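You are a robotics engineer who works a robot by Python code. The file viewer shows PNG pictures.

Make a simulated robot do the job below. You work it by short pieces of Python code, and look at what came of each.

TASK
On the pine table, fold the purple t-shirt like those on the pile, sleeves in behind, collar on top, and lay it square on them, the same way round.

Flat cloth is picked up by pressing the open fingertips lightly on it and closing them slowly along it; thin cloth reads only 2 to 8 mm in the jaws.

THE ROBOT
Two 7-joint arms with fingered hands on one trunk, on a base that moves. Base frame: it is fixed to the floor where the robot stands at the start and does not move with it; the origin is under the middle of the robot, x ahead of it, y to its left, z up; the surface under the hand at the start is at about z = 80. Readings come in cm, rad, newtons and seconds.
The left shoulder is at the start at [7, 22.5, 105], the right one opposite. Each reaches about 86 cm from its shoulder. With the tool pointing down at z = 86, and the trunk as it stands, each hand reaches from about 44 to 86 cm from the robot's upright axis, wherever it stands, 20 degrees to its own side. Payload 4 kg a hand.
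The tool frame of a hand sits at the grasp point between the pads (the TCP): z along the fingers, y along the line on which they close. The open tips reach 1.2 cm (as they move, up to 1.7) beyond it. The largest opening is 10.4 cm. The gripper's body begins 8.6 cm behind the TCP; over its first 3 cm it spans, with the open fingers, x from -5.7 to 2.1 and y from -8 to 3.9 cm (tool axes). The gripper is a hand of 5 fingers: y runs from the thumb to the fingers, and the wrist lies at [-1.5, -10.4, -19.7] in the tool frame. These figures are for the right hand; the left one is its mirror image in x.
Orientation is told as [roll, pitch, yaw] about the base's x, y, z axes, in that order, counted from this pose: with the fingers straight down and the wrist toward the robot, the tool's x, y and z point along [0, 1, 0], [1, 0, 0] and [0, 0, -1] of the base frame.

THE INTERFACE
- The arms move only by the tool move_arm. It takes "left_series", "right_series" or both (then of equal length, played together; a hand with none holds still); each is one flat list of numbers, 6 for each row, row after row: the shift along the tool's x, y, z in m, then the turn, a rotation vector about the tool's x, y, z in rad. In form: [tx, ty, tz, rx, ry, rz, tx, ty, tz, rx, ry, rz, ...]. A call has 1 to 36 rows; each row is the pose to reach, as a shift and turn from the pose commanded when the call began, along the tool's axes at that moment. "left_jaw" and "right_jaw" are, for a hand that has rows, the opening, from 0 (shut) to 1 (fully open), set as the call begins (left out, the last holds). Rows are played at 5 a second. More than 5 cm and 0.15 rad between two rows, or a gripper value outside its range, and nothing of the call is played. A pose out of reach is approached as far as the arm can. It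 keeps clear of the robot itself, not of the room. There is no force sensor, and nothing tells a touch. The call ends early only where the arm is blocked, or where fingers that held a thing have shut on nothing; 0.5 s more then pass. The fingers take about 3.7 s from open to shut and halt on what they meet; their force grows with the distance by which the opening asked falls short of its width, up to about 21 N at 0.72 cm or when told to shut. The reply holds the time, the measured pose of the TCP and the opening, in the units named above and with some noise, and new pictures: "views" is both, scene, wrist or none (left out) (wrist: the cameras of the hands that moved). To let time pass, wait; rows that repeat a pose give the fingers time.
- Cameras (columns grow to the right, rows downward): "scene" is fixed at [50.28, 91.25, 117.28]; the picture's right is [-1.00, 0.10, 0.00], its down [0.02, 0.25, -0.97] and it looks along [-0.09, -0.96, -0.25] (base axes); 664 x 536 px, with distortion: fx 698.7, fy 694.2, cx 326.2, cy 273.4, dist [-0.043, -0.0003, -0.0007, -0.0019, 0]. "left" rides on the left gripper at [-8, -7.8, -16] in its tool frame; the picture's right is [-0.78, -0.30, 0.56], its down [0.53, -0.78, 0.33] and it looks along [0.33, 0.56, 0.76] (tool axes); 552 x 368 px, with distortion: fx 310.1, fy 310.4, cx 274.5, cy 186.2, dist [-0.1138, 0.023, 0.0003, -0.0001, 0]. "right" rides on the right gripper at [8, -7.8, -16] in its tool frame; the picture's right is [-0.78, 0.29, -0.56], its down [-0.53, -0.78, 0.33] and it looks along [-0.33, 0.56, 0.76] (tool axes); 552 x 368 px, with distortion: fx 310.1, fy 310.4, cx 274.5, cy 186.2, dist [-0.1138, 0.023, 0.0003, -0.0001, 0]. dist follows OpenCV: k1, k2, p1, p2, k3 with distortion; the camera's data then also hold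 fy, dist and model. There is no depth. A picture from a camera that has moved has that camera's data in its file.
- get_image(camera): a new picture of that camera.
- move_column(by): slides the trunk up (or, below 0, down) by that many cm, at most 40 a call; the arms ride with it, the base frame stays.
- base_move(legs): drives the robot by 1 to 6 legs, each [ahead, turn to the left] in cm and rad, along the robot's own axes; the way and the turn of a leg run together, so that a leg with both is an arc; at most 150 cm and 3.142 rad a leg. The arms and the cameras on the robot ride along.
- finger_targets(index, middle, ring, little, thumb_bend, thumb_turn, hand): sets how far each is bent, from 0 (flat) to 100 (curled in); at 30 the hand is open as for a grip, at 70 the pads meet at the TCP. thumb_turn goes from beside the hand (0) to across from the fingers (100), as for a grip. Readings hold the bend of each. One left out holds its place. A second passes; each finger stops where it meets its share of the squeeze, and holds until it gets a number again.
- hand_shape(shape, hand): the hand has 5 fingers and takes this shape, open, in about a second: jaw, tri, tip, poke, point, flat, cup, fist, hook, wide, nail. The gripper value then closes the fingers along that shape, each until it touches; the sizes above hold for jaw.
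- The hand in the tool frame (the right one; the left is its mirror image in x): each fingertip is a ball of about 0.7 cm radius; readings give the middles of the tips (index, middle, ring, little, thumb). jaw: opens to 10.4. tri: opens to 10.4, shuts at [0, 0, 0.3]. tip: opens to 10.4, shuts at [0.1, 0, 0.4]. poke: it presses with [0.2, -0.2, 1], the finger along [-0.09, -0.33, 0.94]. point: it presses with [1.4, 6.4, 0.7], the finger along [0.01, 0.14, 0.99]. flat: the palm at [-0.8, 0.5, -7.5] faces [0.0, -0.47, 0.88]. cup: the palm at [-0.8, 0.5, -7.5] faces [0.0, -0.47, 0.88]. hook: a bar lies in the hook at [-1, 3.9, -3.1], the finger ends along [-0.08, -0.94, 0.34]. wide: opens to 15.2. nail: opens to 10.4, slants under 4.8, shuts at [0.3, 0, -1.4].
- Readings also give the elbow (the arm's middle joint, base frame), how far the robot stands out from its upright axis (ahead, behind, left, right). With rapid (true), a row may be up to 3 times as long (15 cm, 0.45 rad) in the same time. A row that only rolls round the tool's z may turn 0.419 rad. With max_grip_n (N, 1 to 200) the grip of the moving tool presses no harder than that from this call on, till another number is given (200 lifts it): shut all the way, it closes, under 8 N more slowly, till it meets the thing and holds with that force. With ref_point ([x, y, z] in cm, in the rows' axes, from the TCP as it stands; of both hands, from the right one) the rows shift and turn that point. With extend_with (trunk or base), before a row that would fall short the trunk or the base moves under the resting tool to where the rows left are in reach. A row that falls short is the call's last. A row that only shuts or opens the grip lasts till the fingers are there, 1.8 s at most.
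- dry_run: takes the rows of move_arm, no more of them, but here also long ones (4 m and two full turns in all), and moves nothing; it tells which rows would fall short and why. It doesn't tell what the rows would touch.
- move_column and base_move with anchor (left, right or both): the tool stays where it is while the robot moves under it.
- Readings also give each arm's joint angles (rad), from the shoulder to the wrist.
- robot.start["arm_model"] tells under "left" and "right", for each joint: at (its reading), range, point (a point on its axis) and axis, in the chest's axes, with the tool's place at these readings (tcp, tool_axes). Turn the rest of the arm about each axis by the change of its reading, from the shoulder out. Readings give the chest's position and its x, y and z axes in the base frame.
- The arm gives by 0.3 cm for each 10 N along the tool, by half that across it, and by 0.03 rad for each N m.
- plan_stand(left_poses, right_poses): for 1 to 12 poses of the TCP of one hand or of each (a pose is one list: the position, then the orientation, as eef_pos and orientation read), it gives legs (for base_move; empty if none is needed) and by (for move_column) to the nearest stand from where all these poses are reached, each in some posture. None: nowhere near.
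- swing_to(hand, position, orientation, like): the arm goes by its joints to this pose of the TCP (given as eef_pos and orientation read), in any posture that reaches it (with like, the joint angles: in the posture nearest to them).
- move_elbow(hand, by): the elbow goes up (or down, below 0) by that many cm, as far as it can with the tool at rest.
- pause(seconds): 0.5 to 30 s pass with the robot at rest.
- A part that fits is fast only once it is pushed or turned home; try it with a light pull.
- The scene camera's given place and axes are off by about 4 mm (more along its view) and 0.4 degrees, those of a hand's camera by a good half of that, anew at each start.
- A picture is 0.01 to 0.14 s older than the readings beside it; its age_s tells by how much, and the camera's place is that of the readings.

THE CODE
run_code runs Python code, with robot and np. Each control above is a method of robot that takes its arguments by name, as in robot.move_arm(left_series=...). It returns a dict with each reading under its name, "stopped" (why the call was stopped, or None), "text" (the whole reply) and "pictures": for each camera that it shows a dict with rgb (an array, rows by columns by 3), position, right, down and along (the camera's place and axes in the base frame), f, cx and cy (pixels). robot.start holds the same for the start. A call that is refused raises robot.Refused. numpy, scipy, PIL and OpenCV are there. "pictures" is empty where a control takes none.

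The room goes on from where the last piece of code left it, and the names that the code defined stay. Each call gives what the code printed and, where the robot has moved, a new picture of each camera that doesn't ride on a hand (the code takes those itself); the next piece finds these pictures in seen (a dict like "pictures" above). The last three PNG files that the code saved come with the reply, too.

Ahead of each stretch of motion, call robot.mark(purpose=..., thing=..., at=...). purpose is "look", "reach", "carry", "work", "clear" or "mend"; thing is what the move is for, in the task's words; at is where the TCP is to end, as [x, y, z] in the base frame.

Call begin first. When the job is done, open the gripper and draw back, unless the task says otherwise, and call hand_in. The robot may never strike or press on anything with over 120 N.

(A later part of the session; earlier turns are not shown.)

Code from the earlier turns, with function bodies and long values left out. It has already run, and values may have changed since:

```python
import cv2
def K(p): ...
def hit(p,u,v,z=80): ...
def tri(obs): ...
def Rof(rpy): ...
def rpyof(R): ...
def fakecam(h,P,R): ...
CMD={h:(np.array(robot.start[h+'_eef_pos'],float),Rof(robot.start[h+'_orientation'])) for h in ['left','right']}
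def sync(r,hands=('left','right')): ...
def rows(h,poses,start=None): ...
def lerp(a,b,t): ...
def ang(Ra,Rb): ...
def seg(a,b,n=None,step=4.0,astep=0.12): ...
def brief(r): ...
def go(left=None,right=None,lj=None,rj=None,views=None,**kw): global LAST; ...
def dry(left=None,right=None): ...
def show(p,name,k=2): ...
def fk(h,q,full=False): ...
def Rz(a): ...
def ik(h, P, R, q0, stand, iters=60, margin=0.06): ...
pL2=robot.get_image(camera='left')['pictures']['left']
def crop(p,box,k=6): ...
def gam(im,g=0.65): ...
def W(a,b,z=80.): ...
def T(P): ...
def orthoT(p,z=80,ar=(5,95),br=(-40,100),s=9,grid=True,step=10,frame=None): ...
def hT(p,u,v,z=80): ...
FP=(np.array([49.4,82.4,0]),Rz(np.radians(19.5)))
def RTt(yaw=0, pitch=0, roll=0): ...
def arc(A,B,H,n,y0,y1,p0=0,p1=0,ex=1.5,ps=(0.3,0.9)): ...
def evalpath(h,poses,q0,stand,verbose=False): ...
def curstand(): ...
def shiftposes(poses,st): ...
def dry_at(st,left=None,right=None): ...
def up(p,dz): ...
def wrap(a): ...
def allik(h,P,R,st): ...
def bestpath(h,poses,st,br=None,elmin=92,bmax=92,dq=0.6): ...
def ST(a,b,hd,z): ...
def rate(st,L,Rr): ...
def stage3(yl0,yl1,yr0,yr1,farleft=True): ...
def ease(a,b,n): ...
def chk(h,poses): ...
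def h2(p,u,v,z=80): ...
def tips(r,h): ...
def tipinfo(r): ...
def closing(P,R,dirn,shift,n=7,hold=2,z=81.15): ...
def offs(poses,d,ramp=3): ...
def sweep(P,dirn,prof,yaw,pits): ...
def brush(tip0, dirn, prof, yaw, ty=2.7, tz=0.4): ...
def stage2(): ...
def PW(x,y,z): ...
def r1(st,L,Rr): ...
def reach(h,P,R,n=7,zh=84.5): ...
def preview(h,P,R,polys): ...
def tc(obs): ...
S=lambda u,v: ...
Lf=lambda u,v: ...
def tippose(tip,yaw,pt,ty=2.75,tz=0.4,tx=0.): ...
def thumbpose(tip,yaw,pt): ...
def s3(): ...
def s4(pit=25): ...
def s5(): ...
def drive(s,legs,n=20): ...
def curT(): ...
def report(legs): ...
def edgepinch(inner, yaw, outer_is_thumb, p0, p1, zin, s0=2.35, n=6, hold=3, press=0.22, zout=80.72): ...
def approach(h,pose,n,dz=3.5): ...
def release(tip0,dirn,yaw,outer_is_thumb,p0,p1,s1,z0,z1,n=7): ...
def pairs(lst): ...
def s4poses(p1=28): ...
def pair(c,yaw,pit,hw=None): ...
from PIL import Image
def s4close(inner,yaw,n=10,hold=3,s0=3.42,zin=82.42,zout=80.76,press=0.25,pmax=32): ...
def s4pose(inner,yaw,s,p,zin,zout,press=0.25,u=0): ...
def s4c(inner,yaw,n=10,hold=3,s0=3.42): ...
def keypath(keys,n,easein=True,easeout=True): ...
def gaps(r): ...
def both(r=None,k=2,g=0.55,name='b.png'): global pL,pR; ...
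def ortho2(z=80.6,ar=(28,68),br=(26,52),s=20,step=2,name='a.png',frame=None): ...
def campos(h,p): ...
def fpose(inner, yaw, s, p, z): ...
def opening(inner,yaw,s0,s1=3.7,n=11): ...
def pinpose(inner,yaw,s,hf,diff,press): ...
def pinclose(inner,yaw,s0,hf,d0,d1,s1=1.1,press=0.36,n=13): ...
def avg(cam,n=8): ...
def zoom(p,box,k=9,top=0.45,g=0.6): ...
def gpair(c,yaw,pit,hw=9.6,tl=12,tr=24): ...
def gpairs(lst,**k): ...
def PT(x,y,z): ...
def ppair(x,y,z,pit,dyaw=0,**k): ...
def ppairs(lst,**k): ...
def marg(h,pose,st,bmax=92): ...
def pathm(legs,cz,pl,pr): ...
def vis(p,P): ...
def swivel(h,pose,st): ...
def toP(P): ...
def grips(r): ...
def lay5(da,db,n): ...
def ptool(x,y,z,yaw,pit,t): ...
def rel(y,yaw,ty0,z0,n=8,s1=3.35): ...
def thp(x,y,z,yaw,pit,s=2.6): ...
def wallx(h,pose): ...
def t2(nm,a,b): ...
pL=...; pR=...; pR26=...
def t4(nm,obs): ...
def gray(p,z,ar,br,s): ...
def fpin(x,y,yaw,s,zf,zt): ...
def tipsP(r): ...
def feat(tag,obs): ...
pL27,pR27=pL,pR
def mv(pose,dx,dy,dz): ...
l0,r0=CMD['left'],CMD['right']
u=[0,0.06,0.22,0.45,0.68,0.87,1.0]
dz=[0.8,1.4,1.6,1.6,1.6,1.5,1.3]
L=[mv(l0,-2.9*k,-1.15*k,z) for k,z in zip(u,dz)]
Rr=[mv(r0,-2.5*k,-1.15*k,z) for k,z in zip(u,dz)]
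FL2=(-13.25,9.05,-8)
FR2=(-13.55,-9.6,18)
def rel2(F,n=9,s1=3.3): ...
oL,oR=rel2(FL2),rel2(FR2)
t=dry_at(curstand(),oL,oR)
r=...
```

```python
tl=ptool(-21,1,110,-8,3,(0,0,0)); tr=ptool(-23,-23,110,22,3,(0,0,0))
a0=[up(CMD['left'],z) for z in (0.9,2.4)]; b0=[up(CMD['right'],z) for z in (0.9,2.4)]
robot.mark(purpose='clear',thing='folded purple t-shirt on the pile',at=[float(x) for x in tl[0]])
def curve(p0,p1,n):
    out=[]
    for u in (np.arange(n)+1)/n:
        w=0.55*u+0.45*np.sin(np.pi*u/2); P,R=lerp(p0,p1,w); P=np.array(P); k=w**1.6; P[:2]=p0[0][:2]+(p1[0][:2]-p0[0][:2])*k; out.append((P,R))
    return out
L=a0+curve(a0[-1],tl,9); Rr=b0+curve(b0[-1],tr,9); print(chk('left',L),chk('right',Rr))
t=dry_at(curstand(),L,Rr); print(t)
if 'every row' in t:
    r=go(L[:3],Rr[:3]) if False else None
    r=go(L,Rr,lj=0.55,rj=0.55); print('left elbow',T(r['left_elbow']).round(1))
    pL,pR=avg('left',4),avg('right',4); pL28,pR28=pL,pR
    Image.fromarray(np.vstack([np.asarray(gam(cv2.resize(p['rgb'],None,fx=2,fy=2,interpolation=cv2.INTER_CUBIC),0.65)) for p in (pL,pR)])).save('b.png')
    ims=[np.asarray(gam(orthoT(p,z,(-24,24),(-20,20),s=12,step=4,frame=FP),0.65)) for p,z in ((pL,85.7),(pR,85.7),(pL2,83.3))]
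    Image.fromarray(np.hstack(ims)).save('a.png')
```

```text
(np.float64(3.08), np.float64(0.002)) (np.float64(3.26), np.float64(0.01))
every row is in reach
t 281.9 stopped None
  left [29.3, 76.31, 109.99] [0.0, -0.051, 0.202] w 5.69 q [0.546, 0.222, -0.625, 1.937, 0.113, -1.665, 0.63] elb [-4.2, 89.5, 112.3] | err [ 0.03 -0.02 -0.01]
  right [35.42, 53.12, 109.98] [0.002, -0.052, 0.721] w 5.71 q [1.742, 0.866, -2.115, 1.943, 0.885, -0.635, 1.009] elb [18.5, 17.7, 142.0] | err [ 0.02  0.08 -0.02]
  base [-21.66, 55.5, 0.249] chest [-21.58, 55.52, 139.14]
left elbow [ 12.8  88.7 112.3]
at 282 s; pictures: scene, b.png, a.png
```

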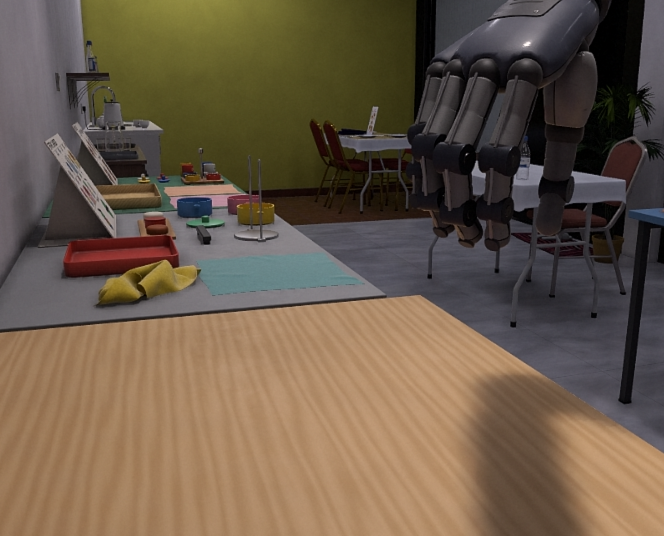

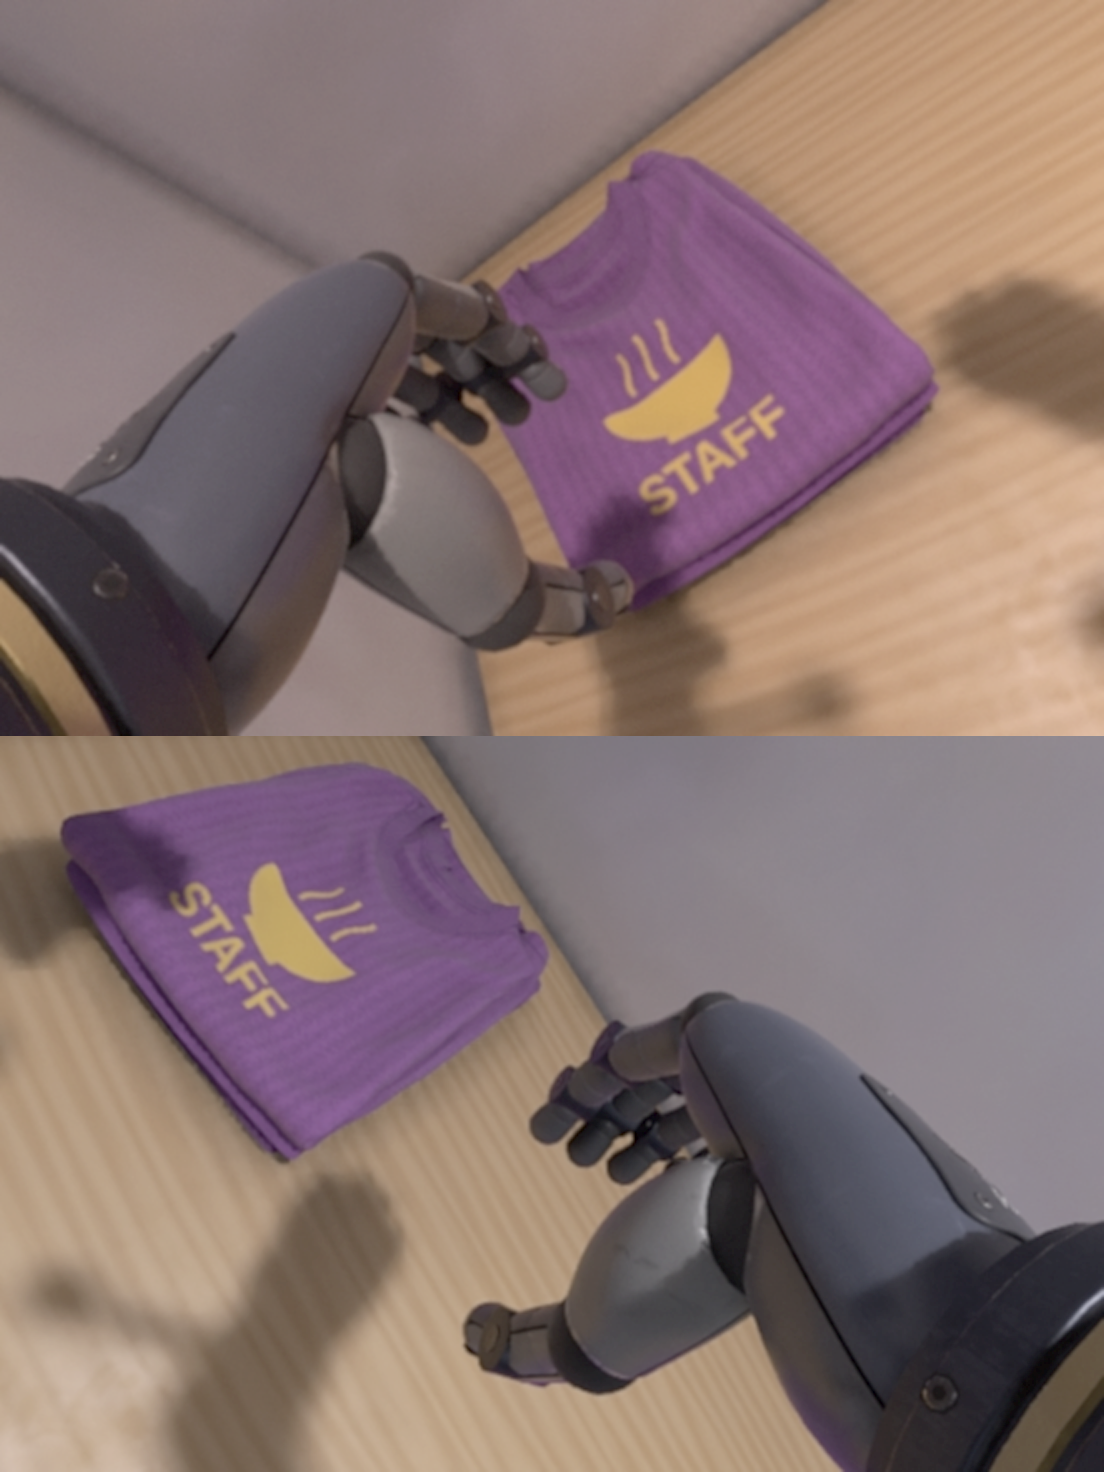

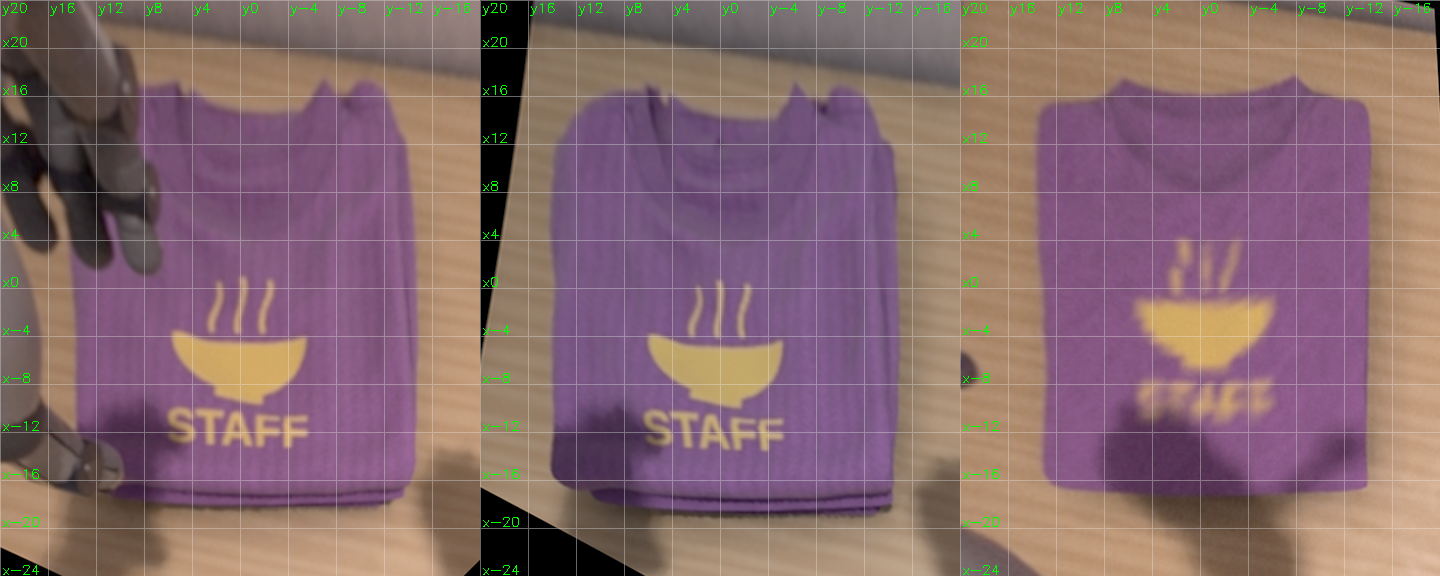

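```python
pL,pR=avg('left',8),avg('right',8)
Image.fromarray(zoom(pL,(240,60,490,320),5,0.7,0.95)).save('b.png')
Image.fromarray(zoom(pR,(20,0,290,225),5,0.6,0.95)).save('c.png')
t2('collar tip L',(524,265),(442,813)); t2('collar tip R',(610,183),(519,906)); t2('bowl L',(604,421),(274,863)); t2('bowl R',(720,333),(354,975))
print('fold R',toP(hit(pL,932/2,372/2,85)).round(1),toP(hit(pR,300/2,(1150-736)/2,85)).round(1),'fold L',toP(hit(pR,62/2,(825-736)/2,85.5)).round(1))
print('pile corner',toP(hit(pL,938/2,388/2,82.8)).round(1))
```

```text
collar tip L [11.56  3.42 89.96] [[0.4, 0.6], [0.6, -0.4]]
collar tip R [14.25 -6.95 87.99] [[0.1, 0.2], [0.2, -0.1]]
bowl L [-4.43  5.33 86.66] [[0.2, 0.5], [0.5, -0.2]]
bowl R [-5.11 -5.62 86.77] [[0.6, 1.1], [1.0, -0.5]]
fold R [-16.1 -14.1  85. ] [-16.7 -14.1  85. ] fold L [-15.9  13.7  85.5]
pile corner [-16.4 -14.1  82.8]
at 282 s; pictures: b.png, c.png
```

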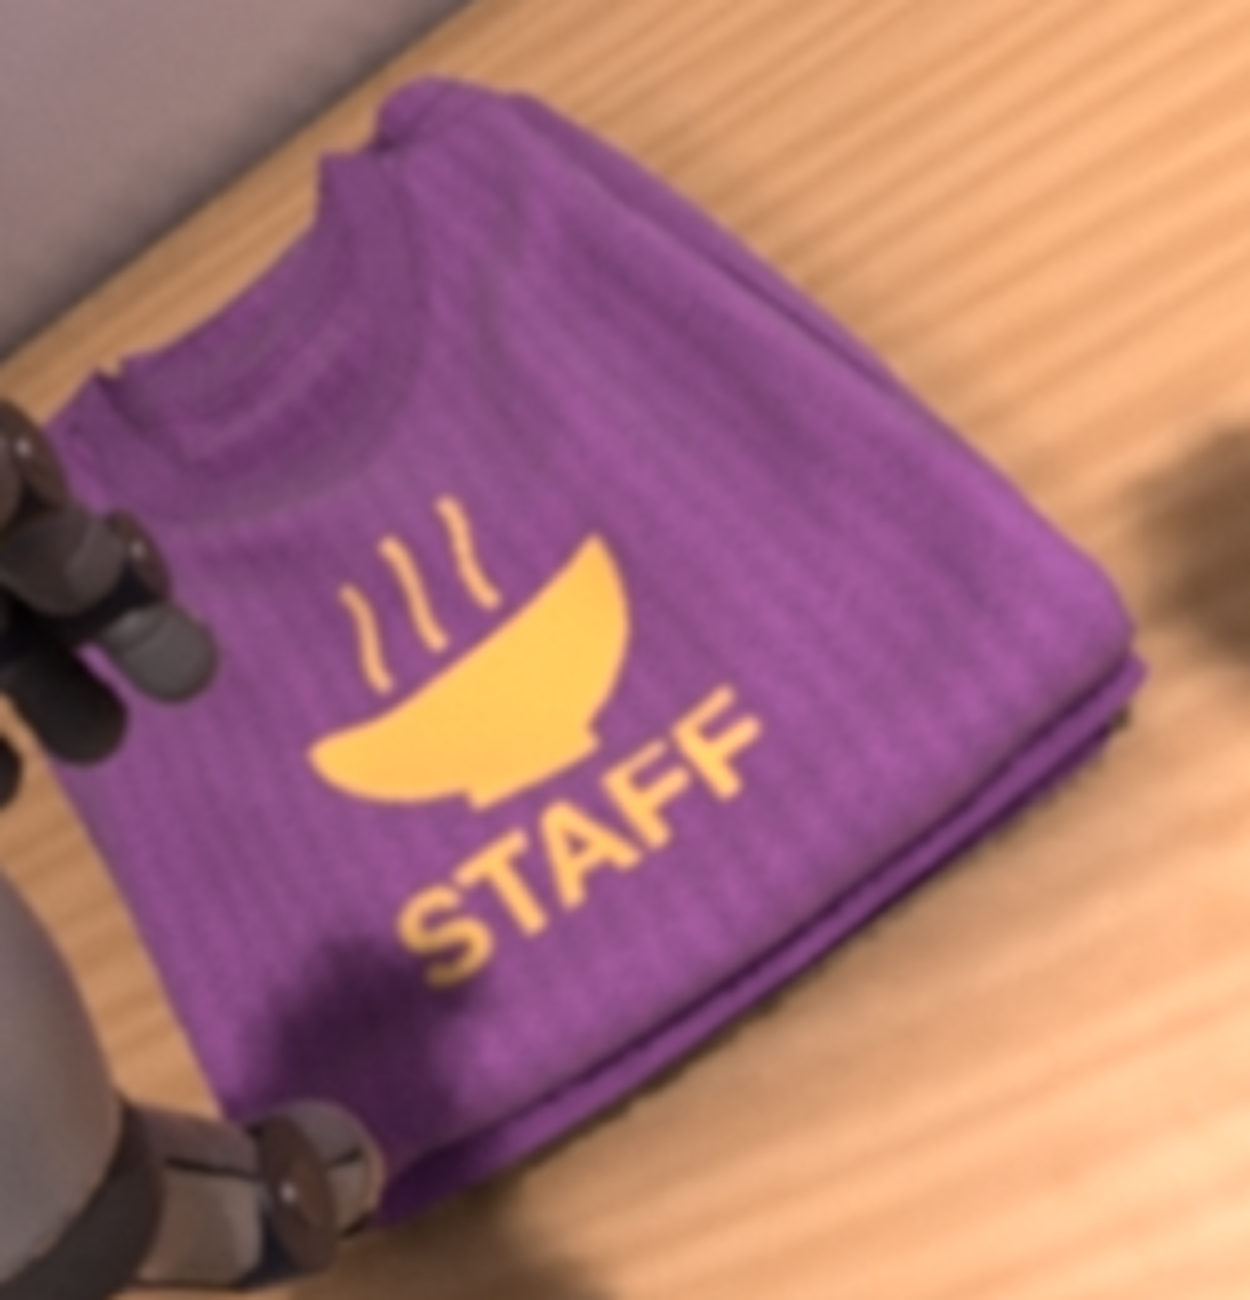

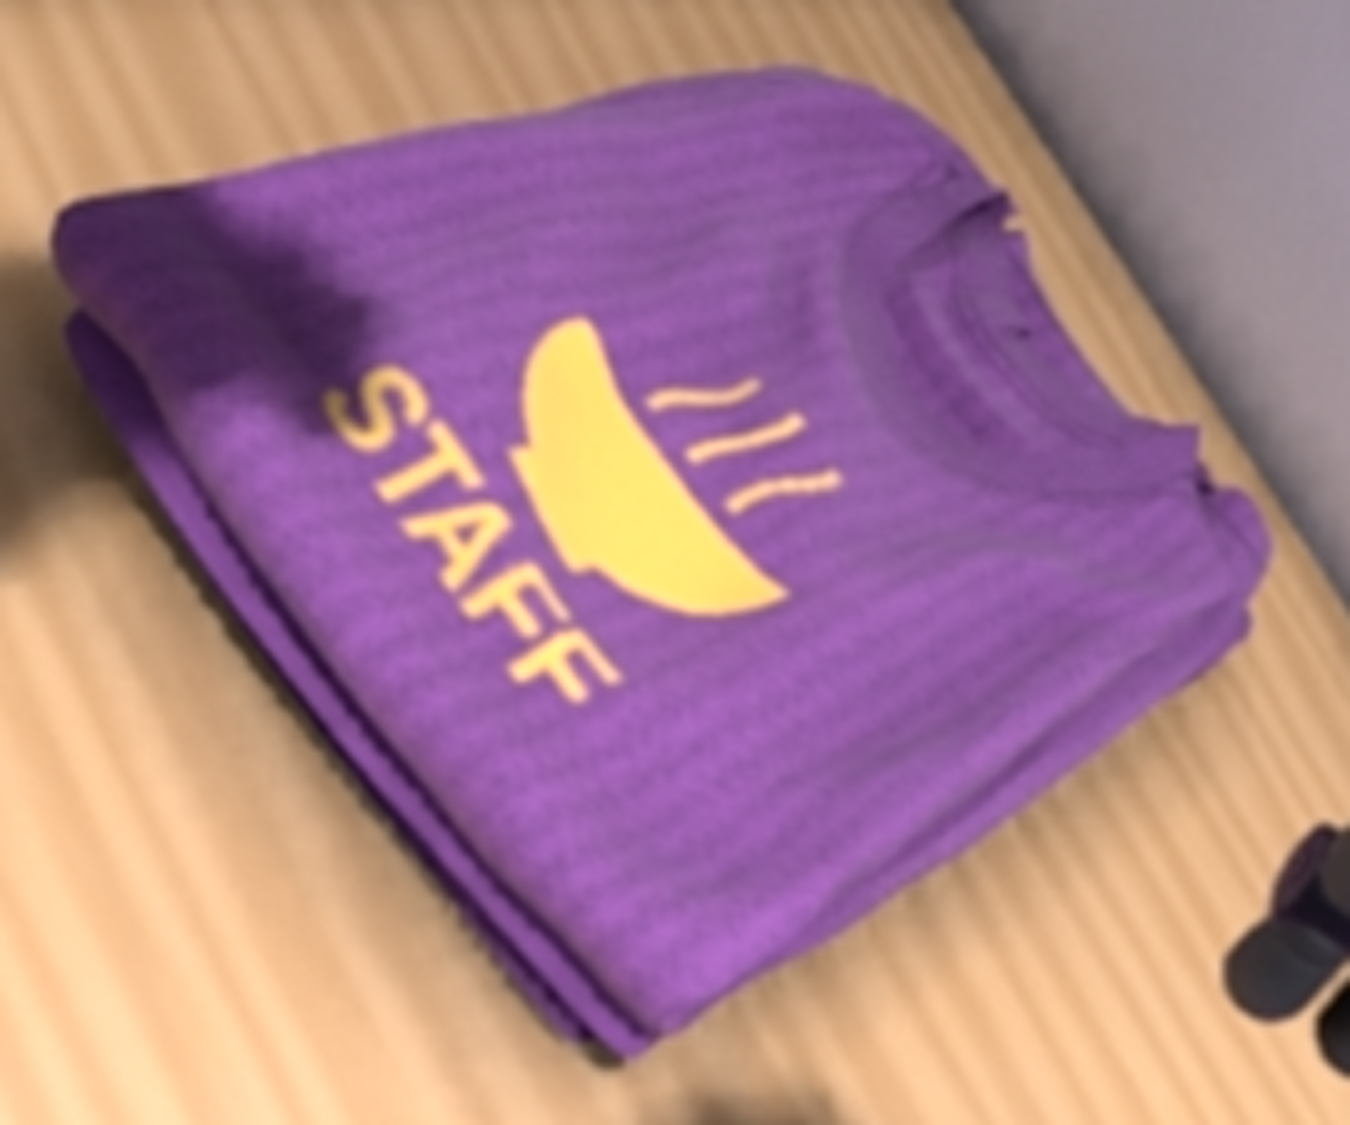

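```python
tl=ptool(-25,-2,112,-8,8,(0,0,0)); tr=ptool(-26,-25,112,22,8,(0,0,0))
L=ease(CMD['left'],tl,6); Rr=ease(CMD['right'],tr,6)
t=dry_at(curstand(),L,Rr); print(t)
if 'every row' in t:
    robot.mark(purpose='clear',thing='folded purple t-shirt on the pile',at=[float(x) for x in tl[0]])
    r=go(L,Rr,lj=1,rj=1,views='wrist'); print('left elbow',T(r['left_elbow']).round(1)); both(g=0.65)
```

```text
every row is in reach
t 283.6 stopped None
  left [26.55, 72.16, 111.96] [0.0, -0.136, 0.204] w 9.77 q [0.548, 0.22, -0.77, 2.077, 0.014, -1.735, 0.764] elb [-4.2, 89.2, 112.1] | err [ 0.05 -0.01 -0.04]
  right [33.3, 50.11, 112.0] [0.0, -0.138, 0.724] w 9.9 q [1.751, 1.044, -2.098, 2.101, 0.749, -0.635, 1.037] elb [15.0, 13.1, 141.4] | err [ 0.06 -0.04  0.  ]
  base [-21.65, 55.5, 0.249] chest [-21.61, 55.47, 139.15]
left elbow [ 12.7  88.4 112.1]
at 284 s; pictures: scene, b.png
```

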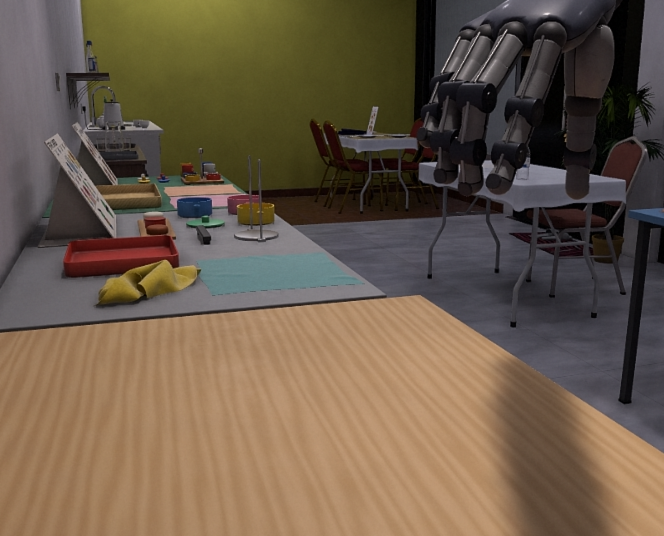

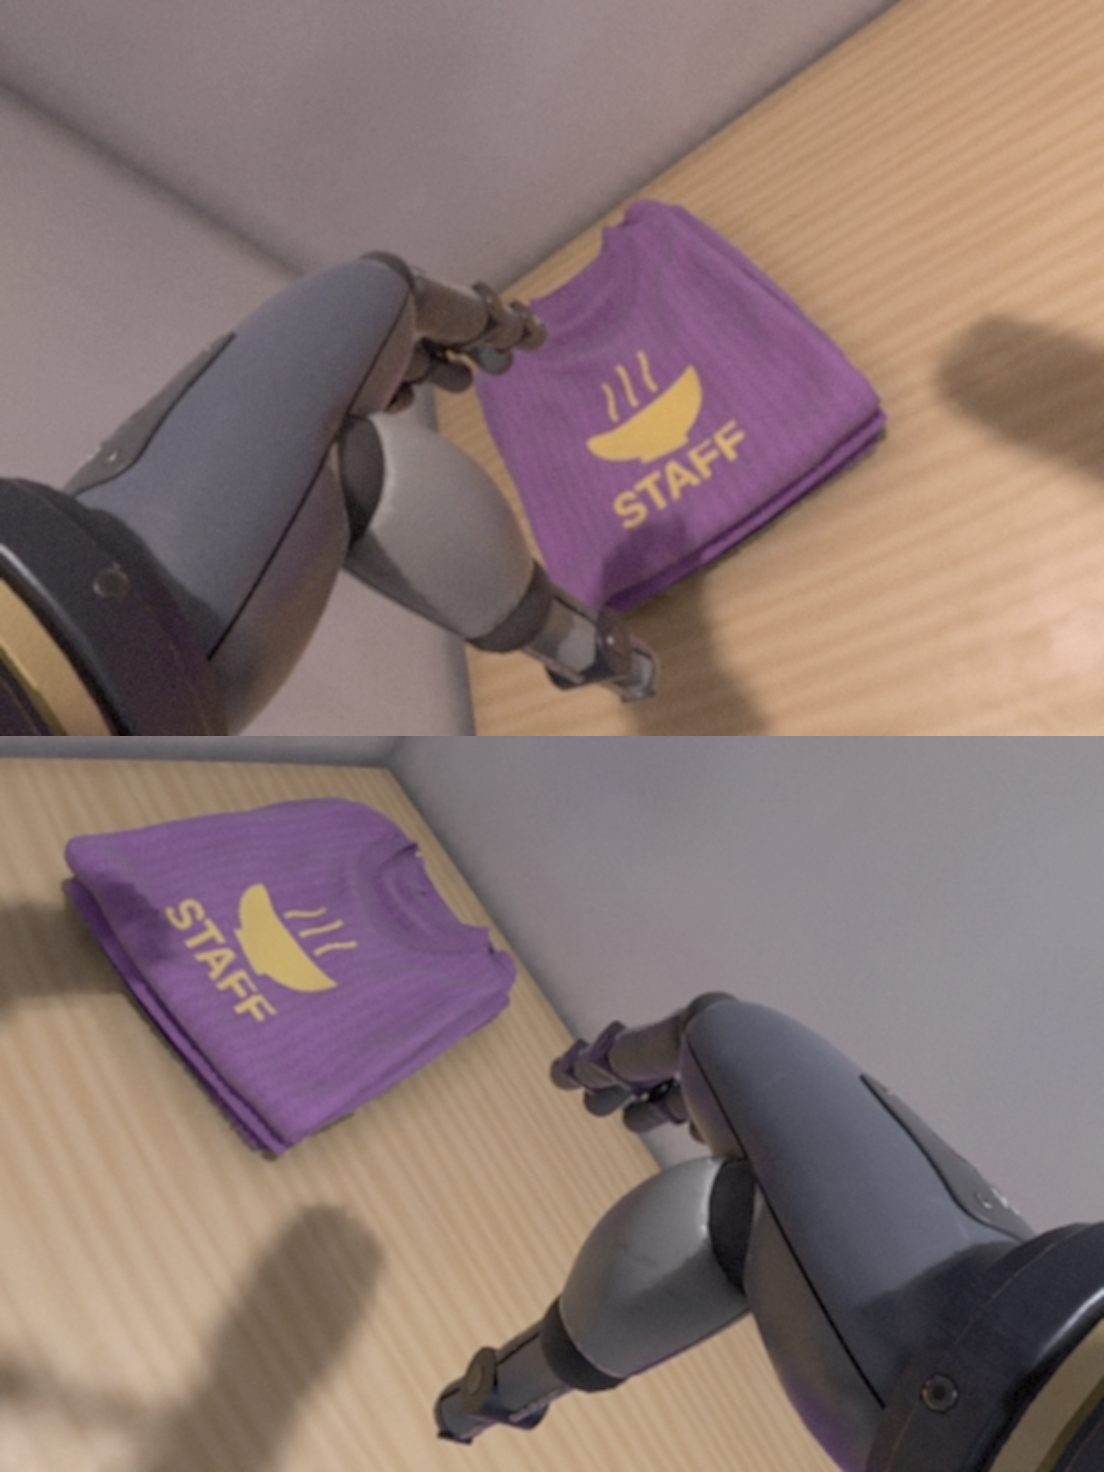

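Request:
hand_in()

```text
Handed in.
```

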